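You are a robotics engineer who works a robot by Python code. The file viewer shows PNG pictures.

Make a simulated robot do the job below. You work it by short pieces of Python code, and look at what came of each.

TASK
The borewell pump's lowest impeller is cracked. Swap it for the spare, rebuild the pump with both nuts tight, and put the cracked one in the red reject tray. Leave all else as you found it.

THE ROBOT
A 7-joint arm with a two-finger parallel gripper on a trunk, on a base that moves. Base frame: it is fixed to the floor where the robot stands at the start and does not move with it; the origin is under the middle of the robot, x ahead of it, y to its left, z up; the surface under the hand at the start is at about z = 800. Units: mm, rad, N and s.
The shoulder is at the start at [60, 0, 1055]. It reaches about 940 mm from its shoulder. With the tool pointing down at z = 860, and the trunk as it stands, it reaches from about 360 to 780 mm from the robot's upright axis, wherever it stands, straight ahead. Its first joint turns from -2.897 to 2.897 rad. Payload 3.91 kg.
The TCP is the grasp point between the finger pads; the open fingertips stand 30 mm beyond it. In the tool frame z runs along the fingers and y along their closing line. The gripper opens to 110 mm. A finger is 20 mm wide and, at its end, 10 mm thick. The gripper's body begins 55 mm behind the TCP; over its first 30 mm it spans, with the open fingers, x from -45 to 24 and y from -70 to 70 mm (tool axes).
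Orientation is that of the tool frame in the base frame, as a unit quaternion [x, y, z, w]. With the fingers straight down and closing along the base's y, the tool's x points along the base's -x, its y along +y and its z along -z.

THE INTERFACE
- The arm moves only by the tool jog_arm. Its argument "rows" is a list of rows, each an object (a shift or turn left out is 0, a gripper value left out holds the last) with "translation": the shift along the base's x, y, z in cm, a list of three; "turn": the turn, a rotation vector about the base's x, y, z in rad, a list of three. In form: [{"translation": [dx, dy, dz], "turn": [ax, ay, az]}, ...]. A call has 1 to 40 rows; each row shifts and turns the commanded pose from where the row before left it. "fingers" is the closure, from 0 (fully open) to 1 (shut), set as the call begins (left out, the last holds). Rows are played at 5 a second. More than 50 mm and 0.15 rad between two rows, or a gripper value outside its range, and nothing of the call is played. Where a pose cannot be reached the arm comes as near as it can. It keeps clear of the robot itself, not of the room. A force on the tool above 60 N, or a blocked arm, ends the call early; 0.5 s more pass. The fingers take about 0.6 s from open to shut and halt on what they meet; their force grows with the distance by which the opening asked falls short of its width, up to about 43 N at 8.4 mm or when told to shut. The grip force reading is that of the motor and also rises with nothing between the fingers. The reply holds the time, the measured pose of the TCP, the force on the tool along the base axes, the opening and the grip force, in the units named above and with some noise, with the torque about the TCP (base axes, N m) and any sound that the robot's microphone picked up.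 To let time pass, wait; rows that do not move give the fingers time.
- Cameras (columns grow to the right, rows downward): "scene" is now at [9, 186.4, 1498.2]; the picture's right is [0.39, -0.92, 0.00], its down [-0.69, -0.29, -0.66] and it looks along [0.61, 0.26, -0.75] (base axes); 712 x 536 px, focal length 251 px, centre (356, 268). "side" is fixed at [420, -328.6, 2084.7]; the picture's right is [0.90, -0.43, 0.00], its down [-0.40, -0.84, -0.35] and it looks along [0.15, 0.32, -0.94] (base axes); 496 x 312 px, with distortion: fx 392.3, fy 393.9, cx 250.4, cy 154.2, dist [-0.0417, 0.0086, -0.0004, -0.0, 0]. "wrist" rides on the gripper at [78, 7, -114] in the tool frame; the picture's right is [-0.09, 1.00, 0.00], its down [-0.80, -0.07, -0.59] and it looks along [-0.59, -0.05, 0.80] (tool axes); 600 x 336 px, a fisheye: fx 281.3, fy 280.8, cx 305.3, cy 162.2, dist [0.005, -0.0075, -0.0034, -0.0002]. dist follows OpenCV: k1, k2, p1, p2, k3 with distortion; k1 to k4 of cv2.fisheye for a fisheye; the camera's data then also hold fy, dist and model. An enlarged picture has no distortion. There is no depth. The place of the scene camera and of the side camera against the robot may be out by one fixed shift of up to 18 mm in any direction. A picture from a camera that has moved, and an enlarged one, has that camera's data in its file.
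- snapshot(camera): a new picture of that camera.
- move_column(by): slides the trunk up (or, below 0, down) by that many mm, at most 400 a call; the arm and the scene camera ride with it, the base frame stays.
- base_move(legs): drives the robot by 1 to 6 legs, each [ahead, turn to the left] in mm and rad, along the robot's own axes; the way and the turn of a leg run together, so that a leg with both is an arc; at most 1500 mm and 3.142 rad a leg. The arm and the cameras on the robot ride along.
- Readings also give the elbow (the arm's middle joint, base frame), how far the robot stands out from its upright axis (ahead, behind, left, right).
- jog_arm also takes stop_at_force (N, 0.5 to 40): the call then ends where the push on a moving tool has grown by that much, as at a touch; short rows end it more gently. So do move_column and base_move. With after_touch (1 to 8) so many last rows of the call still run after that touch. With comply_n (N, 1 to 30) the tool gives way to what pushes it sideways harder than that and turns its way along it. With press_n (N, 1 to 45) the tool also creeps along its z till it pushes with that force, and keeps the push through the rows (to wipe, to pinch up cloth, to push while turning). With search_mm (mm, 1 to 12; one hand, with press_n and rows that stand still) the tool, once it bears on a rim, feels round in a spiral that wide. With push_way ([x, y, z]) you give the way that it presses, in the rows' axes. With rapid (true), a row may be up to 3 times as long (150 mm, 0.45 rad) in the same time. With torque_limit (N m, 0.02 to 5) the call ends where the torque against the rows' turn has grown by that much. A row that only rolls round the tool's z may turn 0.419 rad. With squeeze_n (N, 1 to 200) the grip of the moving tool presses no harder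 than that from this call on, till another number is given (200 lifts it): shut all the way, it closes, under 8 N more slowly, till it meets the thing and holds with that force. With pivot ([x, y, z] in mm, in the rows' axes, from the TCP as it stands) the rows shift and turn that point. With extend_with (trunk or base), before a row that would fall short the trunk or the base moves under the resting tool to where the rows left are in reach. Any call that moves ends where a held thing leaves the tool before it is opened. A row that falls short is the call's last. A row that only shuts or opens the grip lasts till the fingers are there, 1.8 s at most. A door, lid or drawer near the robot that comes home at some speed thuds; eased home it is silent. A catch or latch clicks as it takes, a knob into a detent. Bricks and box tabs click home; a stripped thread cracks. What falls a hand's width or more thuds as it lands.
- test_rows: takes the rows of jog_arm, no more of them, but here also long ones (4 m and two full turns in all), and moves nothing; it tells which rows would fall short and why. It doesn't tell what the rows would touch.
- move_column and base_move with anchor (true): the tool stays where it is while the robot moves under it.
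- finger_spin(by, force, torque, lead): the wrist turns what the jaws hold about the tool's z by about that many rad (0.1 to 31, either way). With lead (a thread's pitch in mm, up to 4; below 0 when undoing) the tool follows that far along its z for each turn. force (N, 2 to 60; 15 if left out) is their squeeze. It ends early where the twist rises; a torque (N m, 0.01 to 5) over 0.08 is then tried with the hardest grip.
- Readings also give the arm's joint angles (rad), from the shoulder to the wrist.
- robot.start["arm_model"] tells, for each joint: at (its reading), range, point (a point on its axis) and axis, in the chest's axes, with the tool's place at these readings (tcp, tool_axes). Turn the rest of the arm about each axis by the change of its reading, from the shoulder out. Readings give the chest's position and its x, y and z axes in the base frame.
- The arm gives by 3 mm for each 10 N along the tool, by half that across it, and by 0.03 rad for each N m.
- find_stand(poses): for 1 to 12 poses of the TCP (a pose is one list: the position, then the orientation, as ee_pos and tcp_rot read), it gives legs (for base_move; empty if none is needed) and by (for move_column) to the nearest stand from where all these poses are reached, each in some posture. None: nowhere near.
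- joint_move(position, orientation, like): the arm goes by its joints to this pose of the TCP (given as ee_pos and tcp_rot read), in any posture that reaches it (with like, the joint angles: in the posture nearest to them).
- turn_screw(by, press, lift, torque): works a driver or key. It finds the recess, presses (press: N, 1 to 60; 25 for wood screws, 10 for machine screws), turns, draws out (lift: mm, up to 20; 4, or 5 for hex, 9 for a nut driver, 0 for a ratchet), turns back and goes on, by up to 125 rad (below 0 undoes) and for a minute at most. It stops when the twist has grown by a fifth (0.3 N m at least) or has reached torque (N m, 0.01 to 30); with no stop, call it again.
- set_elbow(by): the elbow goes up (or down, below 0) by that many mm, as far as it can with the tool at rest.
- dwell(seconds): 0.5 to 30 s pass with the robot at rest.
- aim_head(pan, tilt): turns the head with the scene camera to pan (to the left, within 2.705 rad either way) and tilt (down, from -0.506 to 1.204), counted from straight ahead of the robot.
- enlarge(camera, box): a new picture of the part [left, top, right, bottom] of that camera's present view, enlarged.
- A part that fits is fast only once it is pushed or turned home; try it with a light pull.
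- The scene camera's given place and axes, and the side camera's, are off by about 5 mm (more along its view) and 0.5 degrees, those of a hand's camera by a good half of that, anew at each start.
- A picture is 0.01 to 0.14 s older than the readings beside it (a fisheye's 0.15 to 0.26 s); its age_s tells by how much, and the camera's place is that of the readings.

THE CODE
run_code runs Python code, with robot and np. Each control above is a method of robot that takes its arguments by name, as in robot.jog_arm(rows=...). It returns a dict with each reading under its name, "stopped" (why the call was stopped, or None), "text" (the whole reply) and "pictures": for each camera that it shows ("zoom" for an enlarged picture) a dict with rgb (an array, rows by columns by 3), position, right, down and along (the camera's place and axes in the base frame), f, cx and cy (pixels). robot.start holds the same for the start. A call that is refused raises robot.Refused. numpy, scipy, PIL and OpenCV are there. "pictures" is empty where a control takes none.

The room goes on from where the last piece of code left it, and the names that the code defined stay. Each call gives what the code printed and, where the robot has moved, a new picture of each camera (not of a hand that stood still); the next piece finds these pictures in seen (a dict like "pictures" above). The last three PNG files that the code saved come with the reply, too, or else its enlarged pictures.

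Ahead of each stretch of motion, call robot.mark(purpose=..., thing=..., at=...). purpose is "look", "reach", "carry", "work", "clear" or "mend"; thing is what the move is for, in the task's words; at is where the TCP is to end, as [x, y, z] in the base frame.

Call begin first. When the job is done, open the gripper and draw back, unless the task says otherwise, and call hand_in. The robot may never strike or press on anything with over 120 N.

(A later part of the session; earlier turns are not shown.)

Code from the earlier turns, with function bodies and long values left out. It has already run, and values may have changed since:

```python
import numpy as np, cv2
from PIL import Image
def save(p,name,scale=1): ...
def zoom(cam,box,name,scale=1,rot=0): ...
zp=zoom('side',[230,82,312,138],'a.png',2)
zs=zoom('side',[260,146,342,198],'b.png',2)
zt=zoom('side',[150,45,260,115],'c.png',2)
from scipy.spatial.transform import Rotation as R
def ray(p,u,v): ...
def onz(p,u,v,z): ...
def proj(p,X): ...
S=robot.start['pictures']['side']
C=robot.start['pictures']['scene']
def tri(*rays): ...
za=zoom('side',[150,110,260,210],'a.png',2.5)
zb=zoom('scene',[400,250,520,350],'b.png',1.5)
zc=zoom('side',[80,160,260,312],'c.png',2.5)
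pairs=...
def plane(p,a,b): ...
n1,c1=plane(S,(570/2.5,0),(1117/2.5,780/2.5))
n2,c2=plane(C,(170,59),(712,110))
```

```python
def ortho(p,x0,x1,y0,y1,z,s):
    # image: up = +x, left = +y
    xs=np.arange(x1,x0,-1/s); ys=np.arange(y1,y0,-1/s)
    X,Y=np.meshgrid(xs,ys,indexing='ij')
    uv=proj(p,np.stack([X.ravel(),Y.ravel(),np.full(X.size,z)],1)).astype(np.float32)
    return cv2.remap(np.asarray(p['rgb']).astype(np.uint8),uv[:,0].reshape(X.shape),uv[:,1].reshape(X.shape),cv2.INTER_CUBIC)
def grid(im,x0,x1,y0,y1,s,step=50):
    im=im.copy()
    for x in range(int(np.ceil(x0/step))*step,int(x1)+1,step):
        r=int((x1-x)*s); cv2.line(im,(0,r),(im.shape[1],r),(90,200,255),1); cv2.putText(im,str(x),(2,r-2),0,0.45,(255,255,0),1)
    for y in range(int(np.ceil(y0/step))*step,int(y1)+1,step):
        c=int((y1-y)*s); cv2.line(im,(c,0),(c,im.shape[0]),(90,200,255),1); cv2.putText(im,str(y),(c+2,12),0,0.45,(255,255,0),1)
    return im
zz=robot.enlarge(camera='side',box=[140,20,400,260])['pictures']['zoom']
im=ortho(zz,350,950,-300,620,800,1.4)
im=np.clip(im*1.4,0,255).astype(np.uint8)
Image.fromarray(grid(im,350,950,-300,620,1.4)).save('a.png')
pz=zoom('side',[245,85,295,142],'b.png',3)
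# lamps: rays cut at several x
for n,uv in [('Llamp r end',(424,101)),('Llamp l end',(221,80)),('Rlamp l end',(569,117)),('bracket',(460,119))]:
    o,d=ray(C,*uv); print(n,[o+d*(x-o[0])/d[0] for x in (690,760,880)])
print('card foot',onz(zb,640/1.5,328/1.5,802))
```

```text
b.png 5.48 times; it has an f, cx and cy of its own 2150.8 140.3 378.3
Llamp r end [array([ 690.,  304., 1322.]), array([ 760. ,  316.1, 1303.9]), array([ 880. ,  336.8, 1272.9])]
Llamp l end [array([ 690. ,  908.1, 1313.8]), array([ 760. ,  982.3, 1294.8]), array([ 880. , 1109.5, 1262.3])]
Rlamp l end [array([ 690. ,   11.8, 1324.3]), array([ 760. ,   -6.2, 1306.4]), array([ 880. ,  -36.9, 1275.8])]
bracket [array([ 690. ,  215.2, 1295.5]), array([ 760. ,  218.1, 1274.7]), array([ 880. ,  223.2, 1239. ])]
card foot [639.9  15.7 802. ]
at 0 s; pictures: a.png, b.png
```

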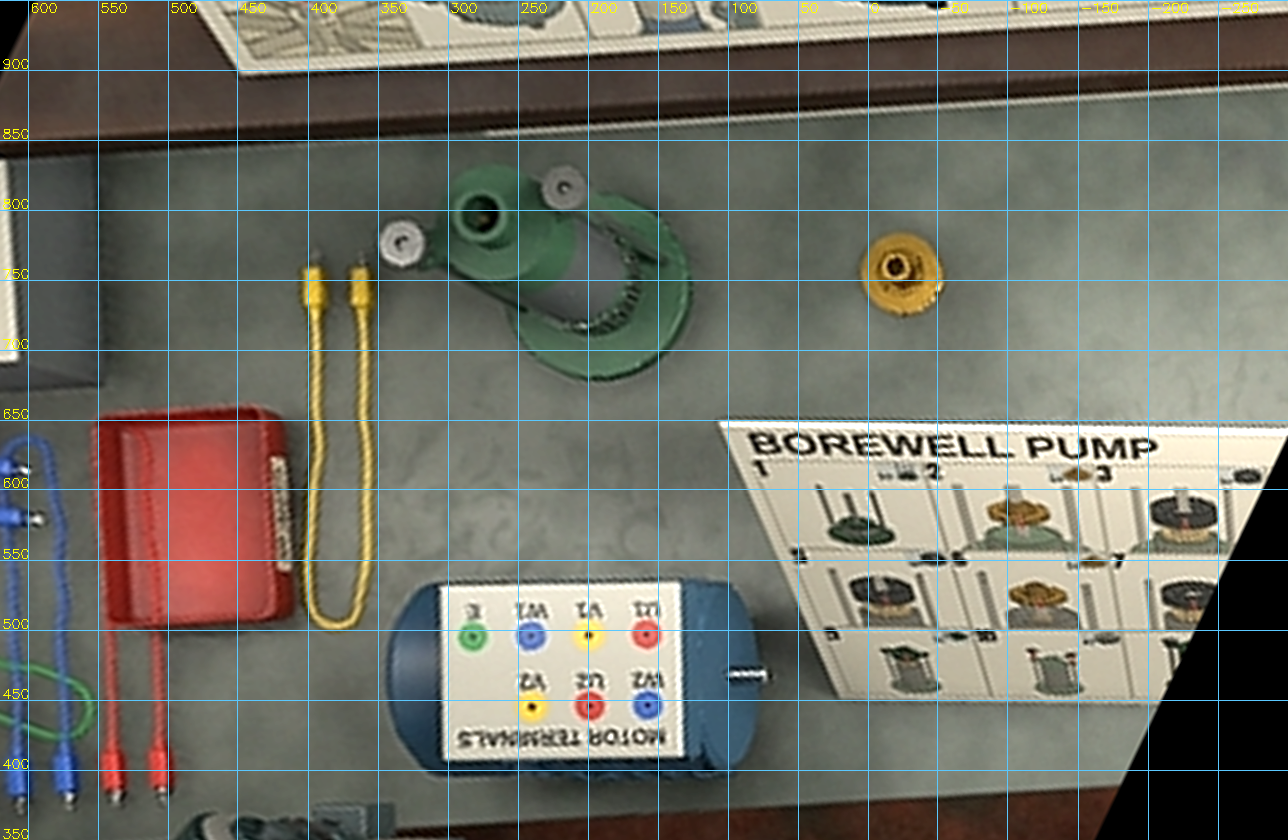

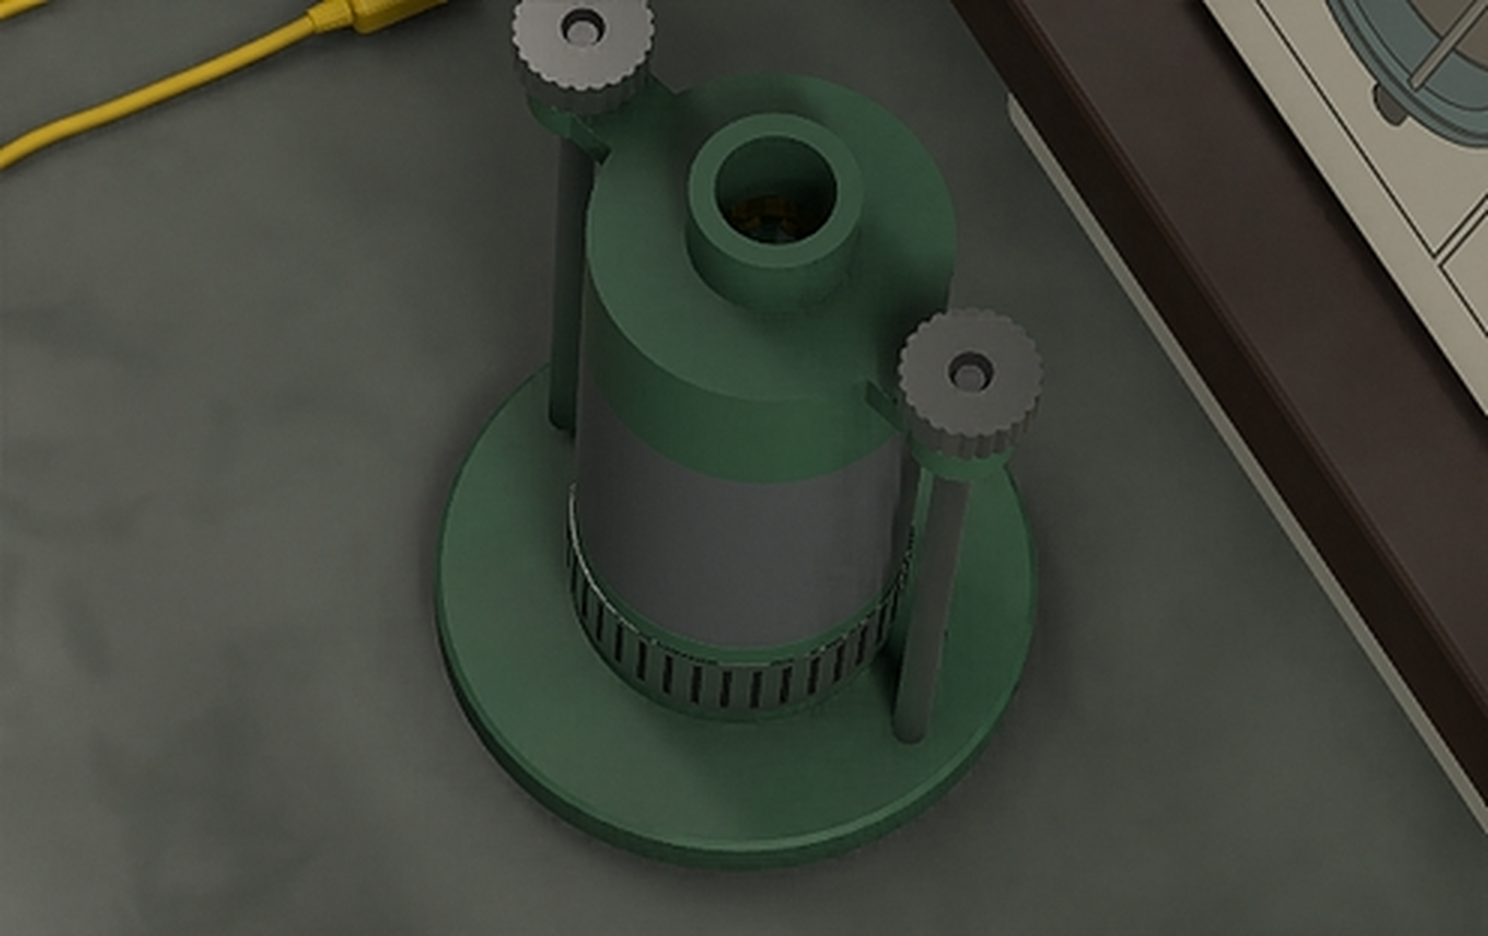

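```python
AM=robot.start['arm_model']
ST=dict(robot.start)
def Rz(a): return R.from_rotvec([0,0,a])
R0=R.from_quat([0,1,0,0])
def ori(deg): return Rz(np.radians(deg))*R0      # yaw about base z from the start orientation
def pose(r=None):
    r=r or ST; return np.array(r['ee_pos'],float),R.from_quat(r['tcp_rot'])
def yaw_of(Rm): 
    v=(Rm*R0.inv()).as_rotvec(); return np.degrees(v)
def fk(q,chest):
    T=np.eye(4); pts=[]
    for i in range(7):
        p=np.array(AM['point'][i]);a=np.array(AM['axis'][i]);a=a/np.linalg.norm(a)
        pts.append((T@np.r_[p,1])[:3]+chest)
        M=R.from_rotvec(a*(q[i]-AM['at'][i])).as_matrix(); E=np.eye(4);E[:3,:3]=M;E[:3,3]=p-M@p; T=T@E
    return (T@np.r_[AM['tcp'],1])[:3]+chest, R.from_matrix(T[:3,:3]@np.array(AM['tool_axes']).T), pts
def tool_pts(r,P):
    p,Q=pose(r); return p+Q.apply(P)
def draw(p,sets,name,scale=2,gain=1.0):
    im=np.clip(np.asarray(p['rgb']).astype(float)*gain,0,255).astype(np.uint8)
    im=cv2.resize(im,None,fx=scale,fy=scale,interpolation=cv2.INTER_CUBIC)
    for P,col in sets:
        uv=(proj(p,P)+0.5)*scale-0.5
        if len(uv)==1: cv2.drawMarker(im,tuple(int(round(a)) for a in uv[0]),col,cv2.MARKER_CROSS,10,1)
        else: cv2.polylines(im,[np.round(uv*16).astype(np.int32)],False,col,1,cv2.LINE_AA,4)
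    Image.fromarray(im).save(name)
def circ(c,r,n=72):
    t=np.linspace(0,2*np.pi,n+1); return np.array(c,float)+np.stack([r*np.cos(t),r*np.sin(t),0*t],1)
def fingers(r):
    w=r['gripper_width']/2; out=[]
    for s in (1,-1):
        out.append((tool_pts(r,[[10,s*w,-20],[10,s*w,30],[-10,s*w,30],[-10,s*w,-20]]),(255,255,0)))
        out.append((tool_pts(r,[[10,s*w,30],[10,s*(w+10),30],[-10,s*(w+10),30],[-10,s*w,30]]),(255,0,255)))
    return out
def zoom_at(cam,X,half,ref=None):
    ref=ref or robot.snapshot(camera=cam)['pictures'][cam]
    u,v=proj(ref,X)[0]; h,w=ref['rgb'].shape[:2]; hv=half*h/w
    b=[u-half,v-hv,u+half,v+hv]
    dx=max(0,-b[0])-max(0,b[2]-w); dy=max(0,-b[1])-max(0,b[3]-h)
    b=[b[0]+dx,b[1]+dy,b[2]+dx,b[3]+dy]
    return robot.enlarge(camera=cam,box=[int(round(a)) for a in b])['pictures']['zoom']
p0,_=pose()
body=[(tool_pts(ST,[[-45,-70,z],[24,-70,z],[24,70,z],[-45,70,z],[-45,-70,z]]),(0,255,255)) for z in (-55,-85)]
f1=zoom_at('scene',p0+[0,0,20],58); draw(f1,fingers(ST)+body,'a.png',1.6,1.8)
f2=zoom_at('side',p0+[0,0,40],50); draw(f2,fingers(ST)+body,'b.png',2.4,1.8)
W=robot.snapshot(camera='wrist')['pictures']['wrist']; draw(W,fingers(ST),'c.png',2,1.8)
```

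```text
at 0 s; pictures: a.png, b.png, c.png
```

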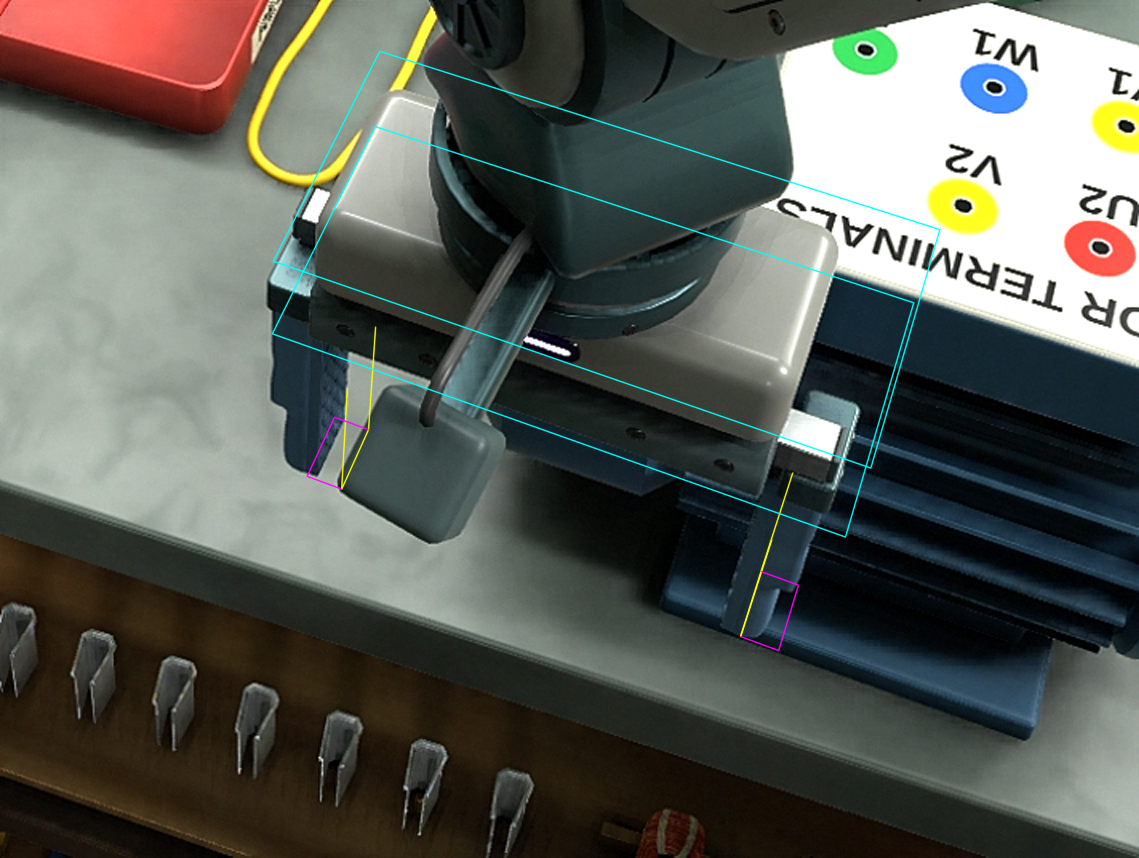

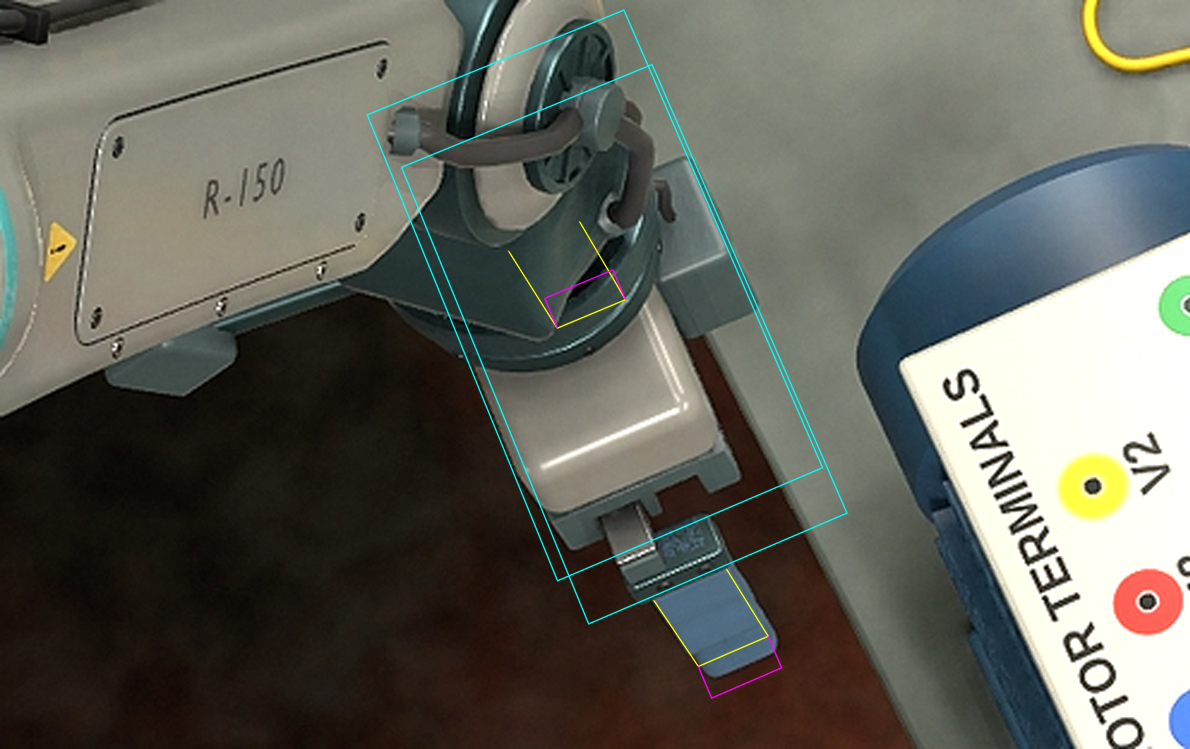

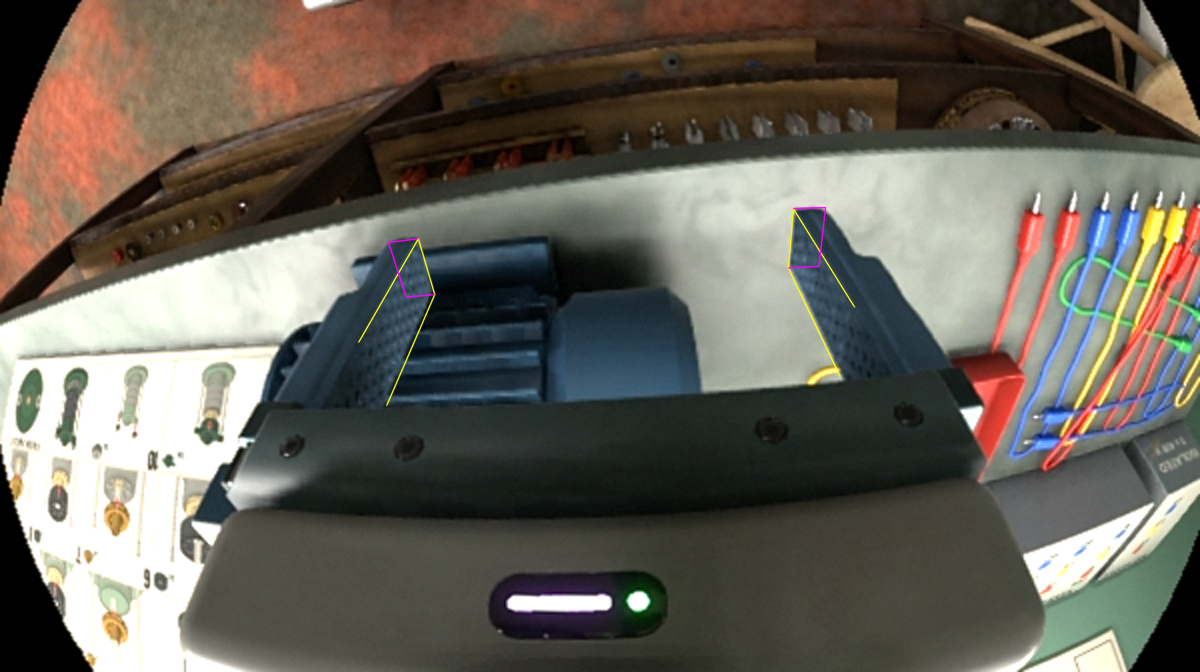

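```python
def edge(z,inset=0): return np.array([[380+inset-0.059*y,y,z] for y in np.linspace(-400,900,40)])
zz=robot.enlarge(camera='scene',box=[190,270,530,460])['pictures']['zoom']
sets=[(edge(800),(255,255,0)),(edge(0),(0,255,255)),(edge(200),(255,0,255))]
draw(zz,sets,'a.png',1.7,2.5)
draw(W,sets,'b.png',2,2.5)
```

```text
at 0 s; pictures: a.png, b.png
```

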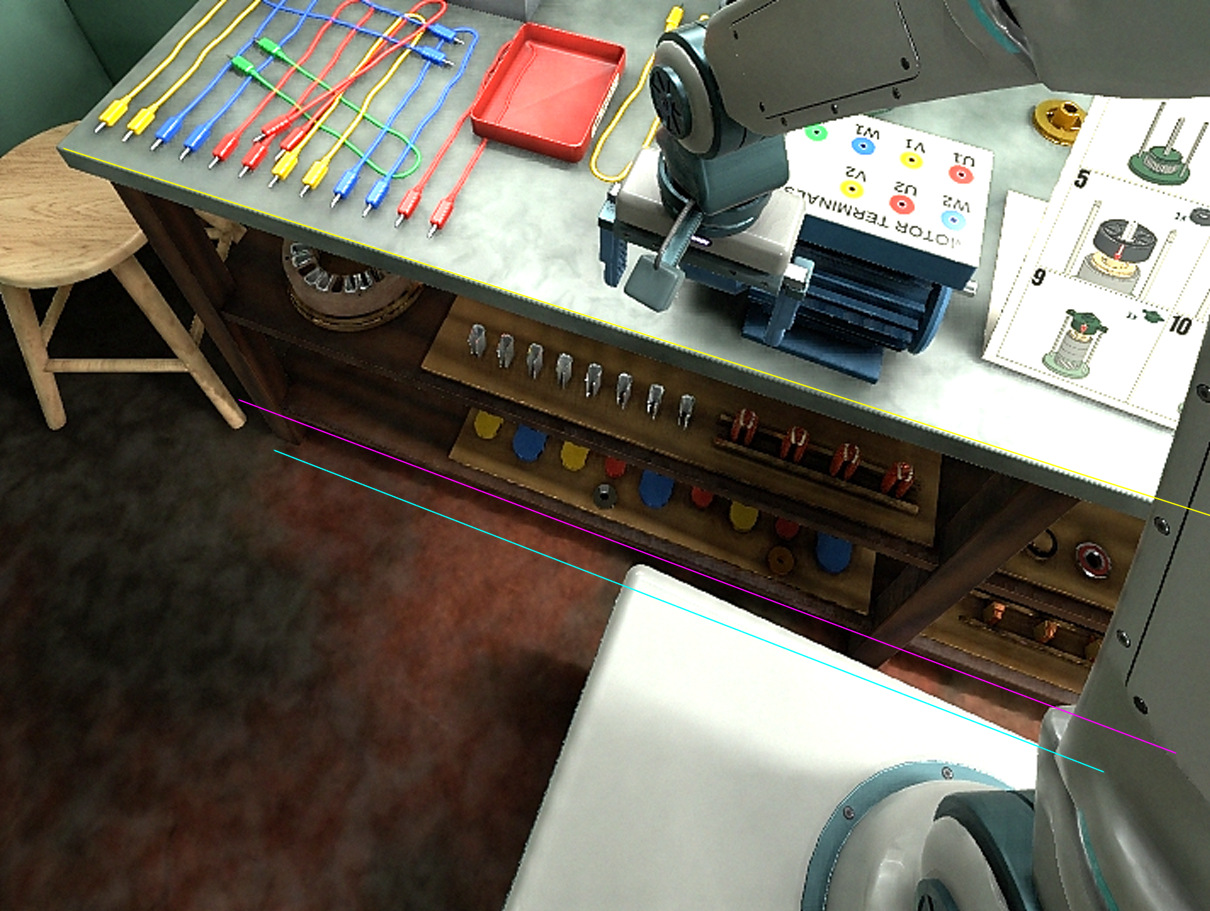

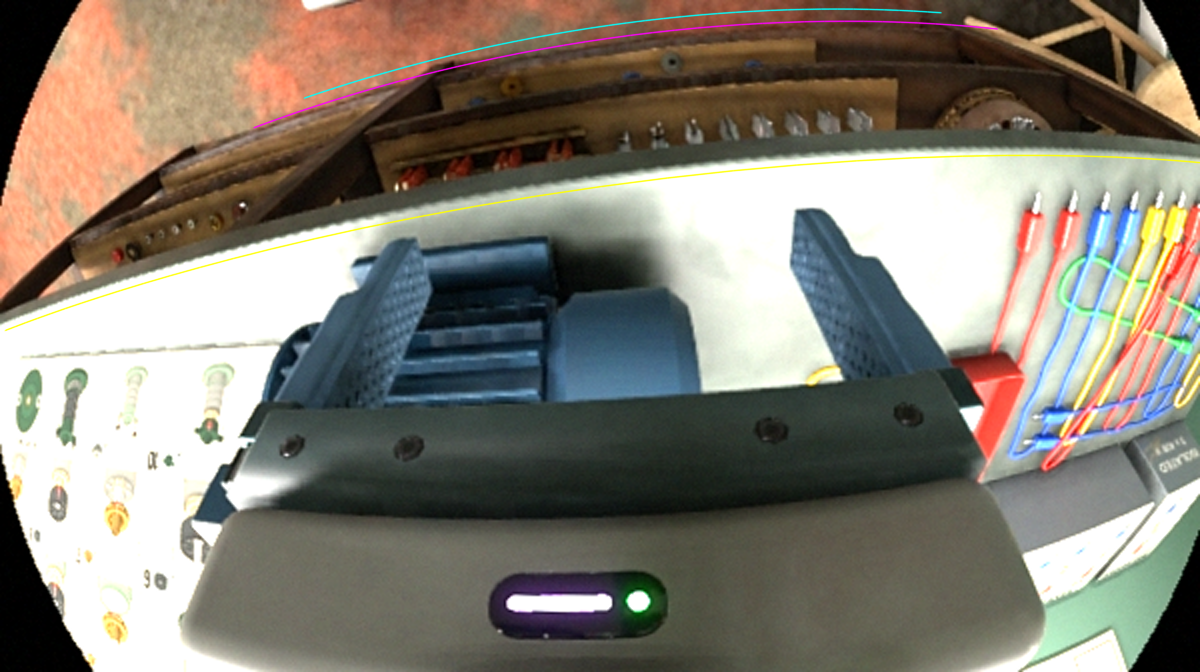

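```python
LOG=[]
def upd(r,show=True):
    global ST
    ST=r; LOG.append({k:v for k,v in r.items() if k!='pictures'})
    if show:
        p,Q=pose(r)
        print(f"t={r['t']} p={p} rot={np.round(yaw_of(Q),2).tolist()} w={r['gripper_width']} ff={r['finger_force']} F={r['ft_force']} T={r['ft_torque']} stop={r['stopped']}")
        extra=[l for l in r['text'].split('\n') if not l.startswith(('t:','ee_pos','tcp_rot','ft_force','ft_torque','gripper_width','finger_force','joint angles','elbow','trunk travel','robot x','stands out','chest','head pan'))]
        if extra: print('   ',' | '.join(extra))
    return r
def plan(pts,Q0,Q1,v=200.,acc=450.,blend=30.,rot_span=(0,1),v_end=None,slow_start=None):
    """rows along a polyline with rounded corners; the turn is spread over rot_span of the way"""
    pts=[np.array(p,float) for p in pts]
    P=[pts[0]]
    bl=blend if np.ndim(blend) else [blend]*len(pts)
    for i in range(1,len(pts)-1):
        a,b,c=pts[i-1],pts[i],pts[i+1]
        la,lc=np.linalg.norm(a-b),np.linalg.norm(c-b)
        ra=min(bl[i-1],la*(0.5 if i>1 else 1)); rc=min(bl[i-1],lc*(0.5 if i<len(pts)-2 else 1))
        s=b+(a-b)/max(la,1e-9)*ra; e=b+(c-b)/max(lc,1e-9)*rc
        for t in np.linspace(0,1,12): P.append((1-t)**2*s+2*t*(1-t)*b+t*t*e)
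    P.append(pts[-1]); P=np.array(P)
    d=np.r_[0,np.cumsum(np.linalg.norm(np.diff(P,axis=0),axis=1))]; L=d[-1]
    rv=(Q1*Q0.inv()).as_rotvec(); ang=np.linalg.norm(rv)
    N=600; s=np.linspace(0,L,N); X=np.stack([np.interp(s,d,P[:,k]) for k in range(3)],1)
    u=np.clip((np.linspace(0,1,N)-rot_span[0])/(rot_span[1]-rot_span[0]),0,1); fr=0.5*u+0.5*u*u*(3-2*u)
    ds=max(L/(N-1),1e-6)
    vm=np.full(N,v,float)
    if v_end: vm[s>L-v_end[0]]=v_end[1]
    if slow_start: vm[s<slow_start[0]]=slow_start[1]
    vm=np.minimum(vm,0.68/np.maximum(np.gradient(fr)*ang/ds,1e-9))
    if L>5:
        T=np.gradient(X,axis=0)/ds; k=np.linalg.norm(np.gradient(T,axis=0),axis=1)/ds
        k=np.convolve(k,np.ones(25)/25,'same'); vm=np.minimum(vm,np.sqrt(acc*1.2/np.maximum(k,1e-9)))
    vm[0]=vm[-1]=min(5.,vm.min())
    for i in range(1,N): vm[i]=min(vm[i],np.sqrt(vm[i-1]**2+2*acc*ds))
    for i in range(N-2,-1,-1): vm[i]=min(vm[i],np.sqrt(vm[i+1]**2+2*acc*ds))
    t=np.r_[0,np.cumsum(2*ds/(vm[1:]+vm[:-1]))]; n=max(1,int(np.ceil(t[-1]/0.2)))
    ts=np.linspace(0,t[-1],n+1)
    Xs=np.stack([np.interp(ts,t,X[:,k]) for k in range(3)],1); fs=np.interp(ts,t,fr)
    return [{'translation':[float(a) for a in (Xs[i+1]-Xs[i])/10],'turn':[float(a) for a in rv*(fs[i+1]-fs[i])]} for i in range(n)]
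def fing(w): return float(np.clip(1-w/110.,0,1))
def go(way,yaw=None,w=None,still=0,test=False,opts=None,Q=None,**kw):
    p,Q0=pose()
    Q1=Q if Q is not None else (Q0 if yaw is None else ori(yaw))
    rows=plan([p]+list(way),Q0,Q1,**kw)+[{'translation':[0,0,0]}]*still
    if test: 
        r=robot.test_rows(rows=rows); print(len(rows),r['text']); return rows
    o=dict(opts or {})
    if w is not None: o['fingers']=fing(w)
    return upd(robot.jog_arm(rows=rows,**o))
way=[(340,236,1040),(610,165,1040)]
rows=go(way,yaw=0,test=True,blend=55)
print(np.cumsum([r['translation'] for r in rows],0)*10+p0)
```

```text
12 every row is in reach
[[ 338.3  239.   958.4]
 [ 338.8  238.1  983.1]
 [ 345.3  235.4 1015.1]
 [ 364.9  229.6 1034.4]
 [ 397.1  221.  1040. ]
 [ 433.3  211.5 1040. ]
 [ 469.6  201.9 1040. ]
 [ 505.8  192.4 1040. ]
 [ 542.1  182.9 1040. ]
 [ 577.6  173.5 1040. ]
 [ 601.4  167.2 1040. ]
 [ 610.   165.  1040. ]]
at 0 s; pictures: scene, wrist, side
```

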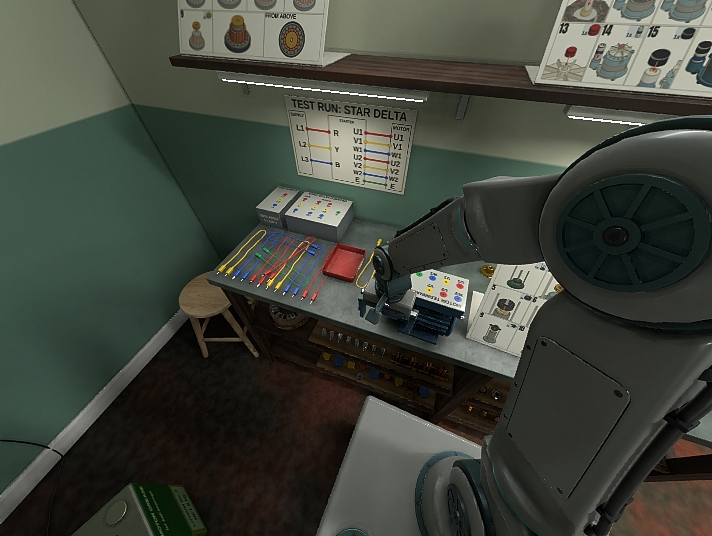

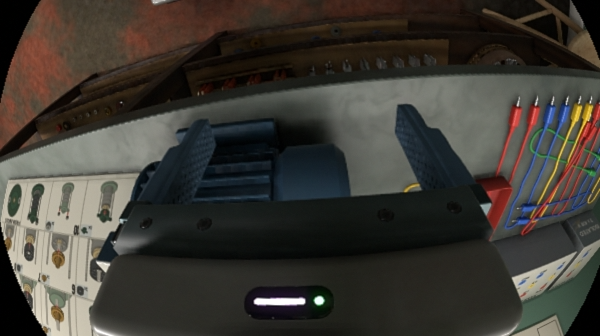

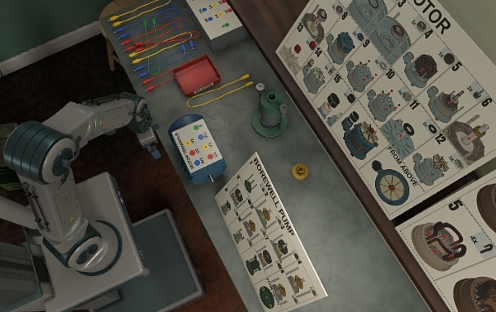

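```python
robot.mark(purpose='reach',thing='left pump nut',at=[610,165,1040])
r=go(way,yaw=0,blend=55)
print(r['text'])
```

```text
t=2.8 p=[ 611.5  164.6 1041.5] rot=[0.0, 0.11, 0.11] w=110.0 ff=0.1 F=[0.3, -0.4, 0.6] T=[0.01, 0.06, 0.01] stop=None
    joints allow a turn about the tool's z of: [3.316, -3.84]
t: 2.8
ee_pos: [611.5, 164.6, 1041.5]
tcp_rot: [-0.001, 1.0, 0.0, -0.001]
ft_force: [0.3, -0.4, 0.6]
ft_torque: [0.01, 0.06, 0.01]
gripper_width: 110.0
finger_force: 0.1
joint angles: [-0.169, 0.586, 0.185, 1.405, -0.11, 1.162, 0.367]
elbow: [297.2, 43.2, 1351.9]
joints allow a turn about the tool's z of: [3.316, -3.84]
trunk travel left (down, up): [-500.0, 110.0]
robot x, y, heading: [-5.2, 2.6, 0.004]
stands out: [663.0, 250.0, 271.0, 258.0]
chest position: [1.0, -0.7, 1054.8]
chest axes: [[1.0, -0.0001, -0.0002], [0.0001, 1.0, -0.0001], [0.0002, 0.0001, 1.0]]
head pan, tilt: [0.4, 0.843]
at 3 s; pictures: scene, wrist, side
```

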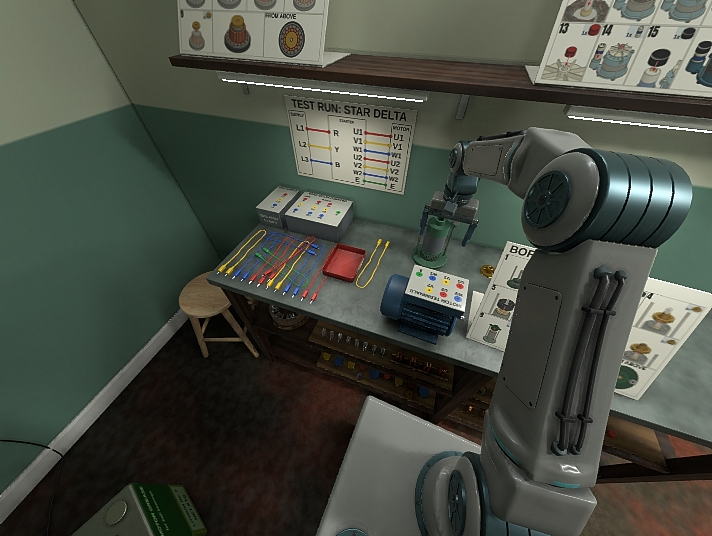

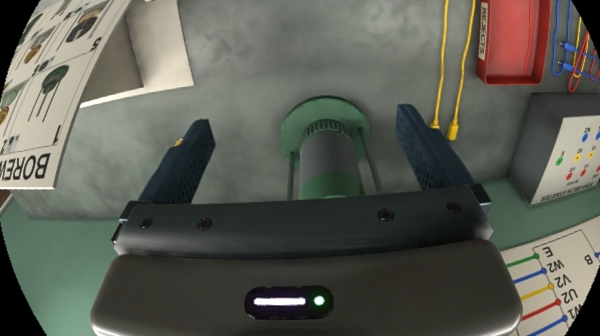

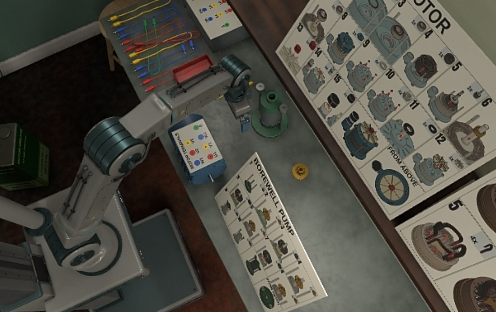

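```python
V={}
V['w0']=robot.enlarge(camera='wrist',box=[230,90,430,202])['pictures']['zoom']
V['c0']=robot.enlarge(camera='scene',box=[385,185,503,274])['pictures']['zoom']
V['c0b']=robot.enlarge(camera='scene',box=[400,90,640,270])['pictures']['zoom']
draw(V['w0'],[],'a.png',2,1.5); draw(V['c0'],[],'b.png',1.6,1.5)
q=ST['joint angles']; t,Q,pts=fk(q,np.array(ST['chest position'])); print(t,pts[3],pts[5])
wr=pts[5]
draw(V['c0b'],[(wr+[0,0,dz],(255,255,0)) for dz in (0,20,40,60,80,100)],'c.png',1.6,1.5)
print(tri(ray(za,1018/2.5,326/2.5),ray(seen['scene'],506,241)))
```

```text
[ 612.1  163.6 1040.8] [ 297.5   46.5 1350.9] [ 612.4  163.4 1245.8]
(array([ 602.6,   17.4, 1061.6]), [0.7, 0.7])
at 3 s; pictures: a.png, b.png, c.png
```

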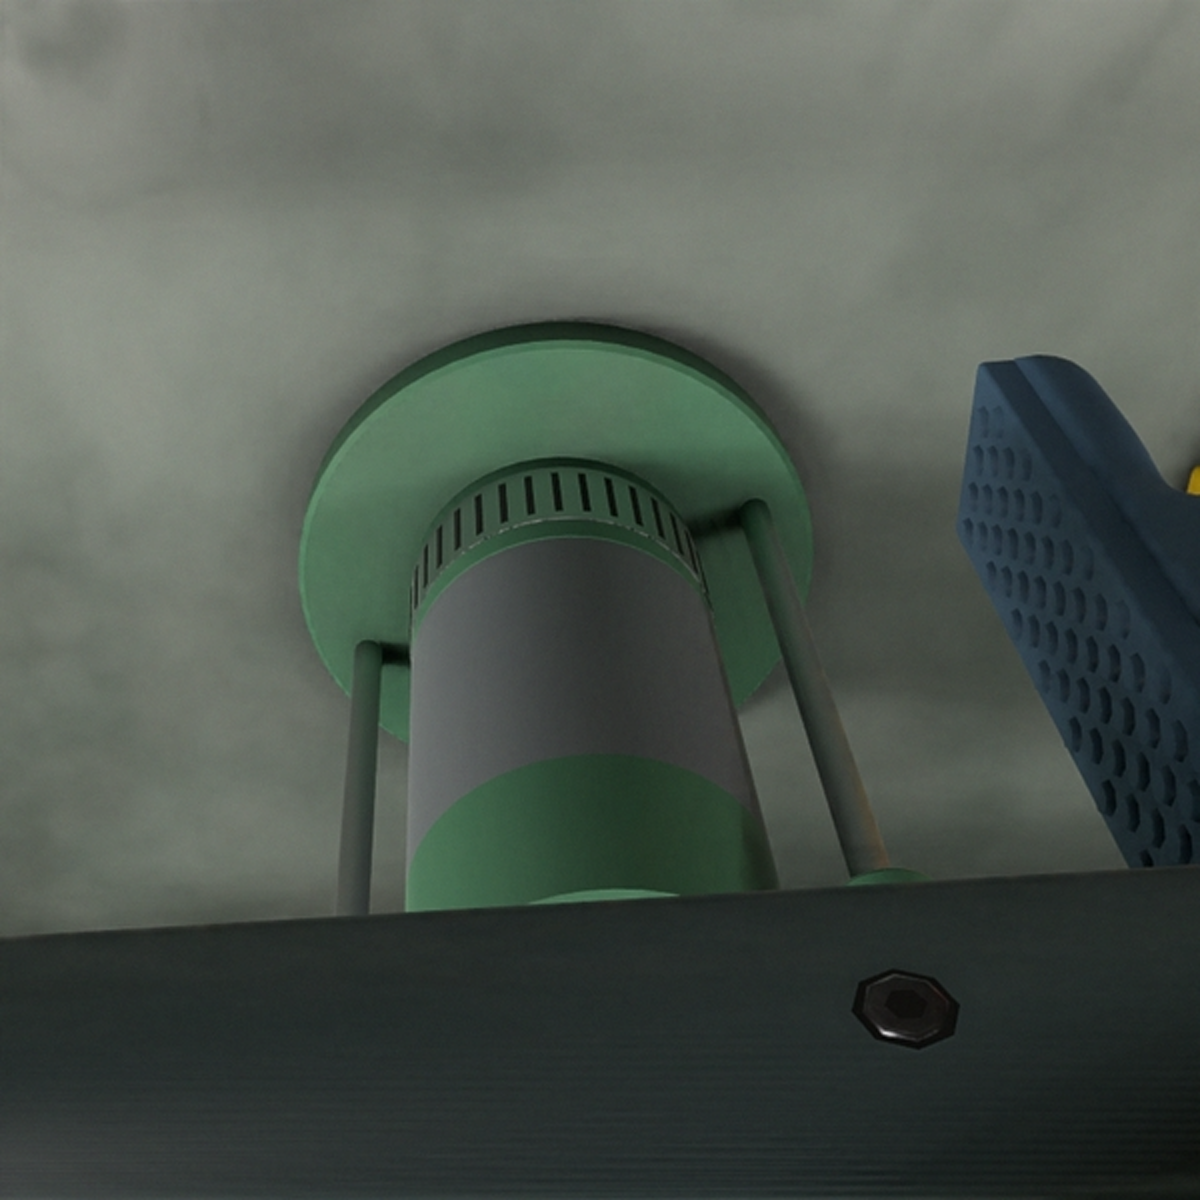

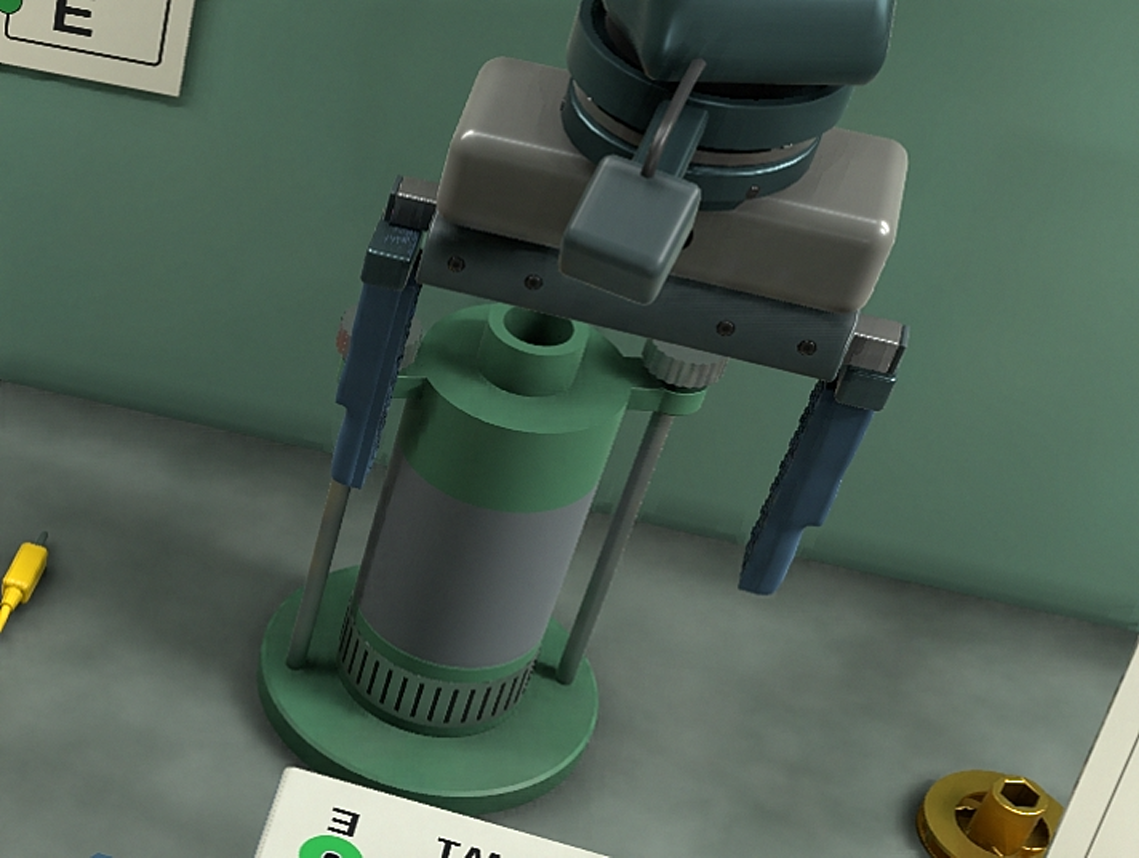

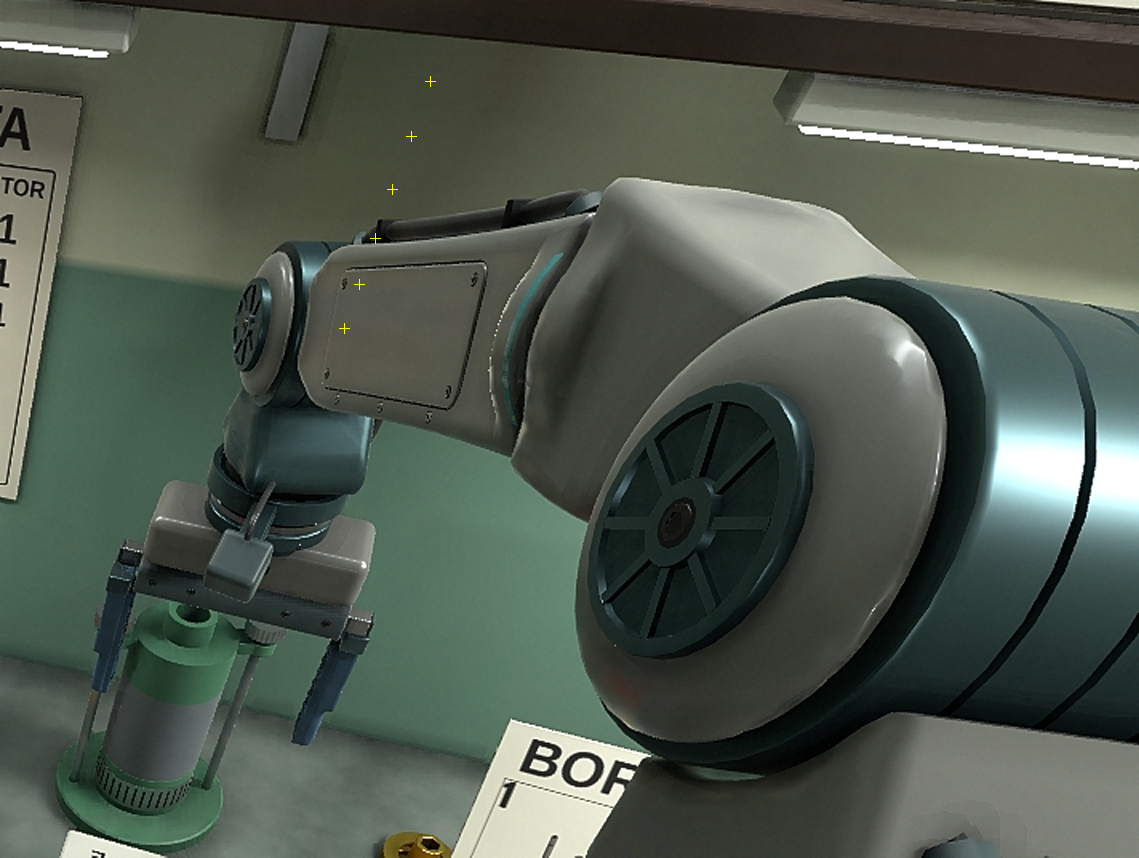

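```python
robot.mark(purpose='reach',thing='left pump nut',at=[702,198,1040])
r=upd(robot.base_move(legs=[[100,0.05]]))
print(r['text'])
V['w1']=robot.enlarge(camera='wrist',box=[230,50,380,200])['pictures']['zoom']
V['c1']=zoom_at('scene',[745,191,920],59)
V['s1']=zoom_at('side',[745,191,920],45)
draw(V['w1'],[],'a.png',2,1.5); draw(V['c1'],[],'b.png',1.6,1.5); draw(V['s1'],[],'c.png',2.4,1.5)
```

```text
t=4.2 p=[ 704.1  196.1 1041.3] rot=[0.0, 0.0, 2.75] w=110.0 ff=0.0 F=[-0.6, 0.1, -0.5] T=[0.0, -0.01, 0.05] stop=None
t: 4.2
ee_pos: [704.1, 196.1, 1041.3]
tcp_rot: [-0.024, 1.0, 0.0, 0.0]
ft_force: [-0.6, 0.1, -0.5]
ft_torque: [0.0, -0.01, 0.05]
gripper_width: 110.0
finger_force: 0.0
joint angles: [-0.169, 0.585, 0.183, 1.408, -0.11, 1.161, 0.368]
elbow: [395.1, 63.6, 1348.4]
trunk travel left (down, up): [-500.0, 110.0]
robot x, y, heading: [100.7, 1.5, 0.05]
stands out: [663.0, 253.0, 271.0, 258.0]
chest position: [102.5, 3.7, 1054.9]
chest axes: [[0.9988, 0.0486, -0.0004], [-0.0486, 0.9988, -0.0002], [0.0004, 0.0002, 1.0]]
head pan, tilt: [0.4, 0.843]
at 4 s; pictures: scene, wrist, side, a.png, b.png, c.png
```

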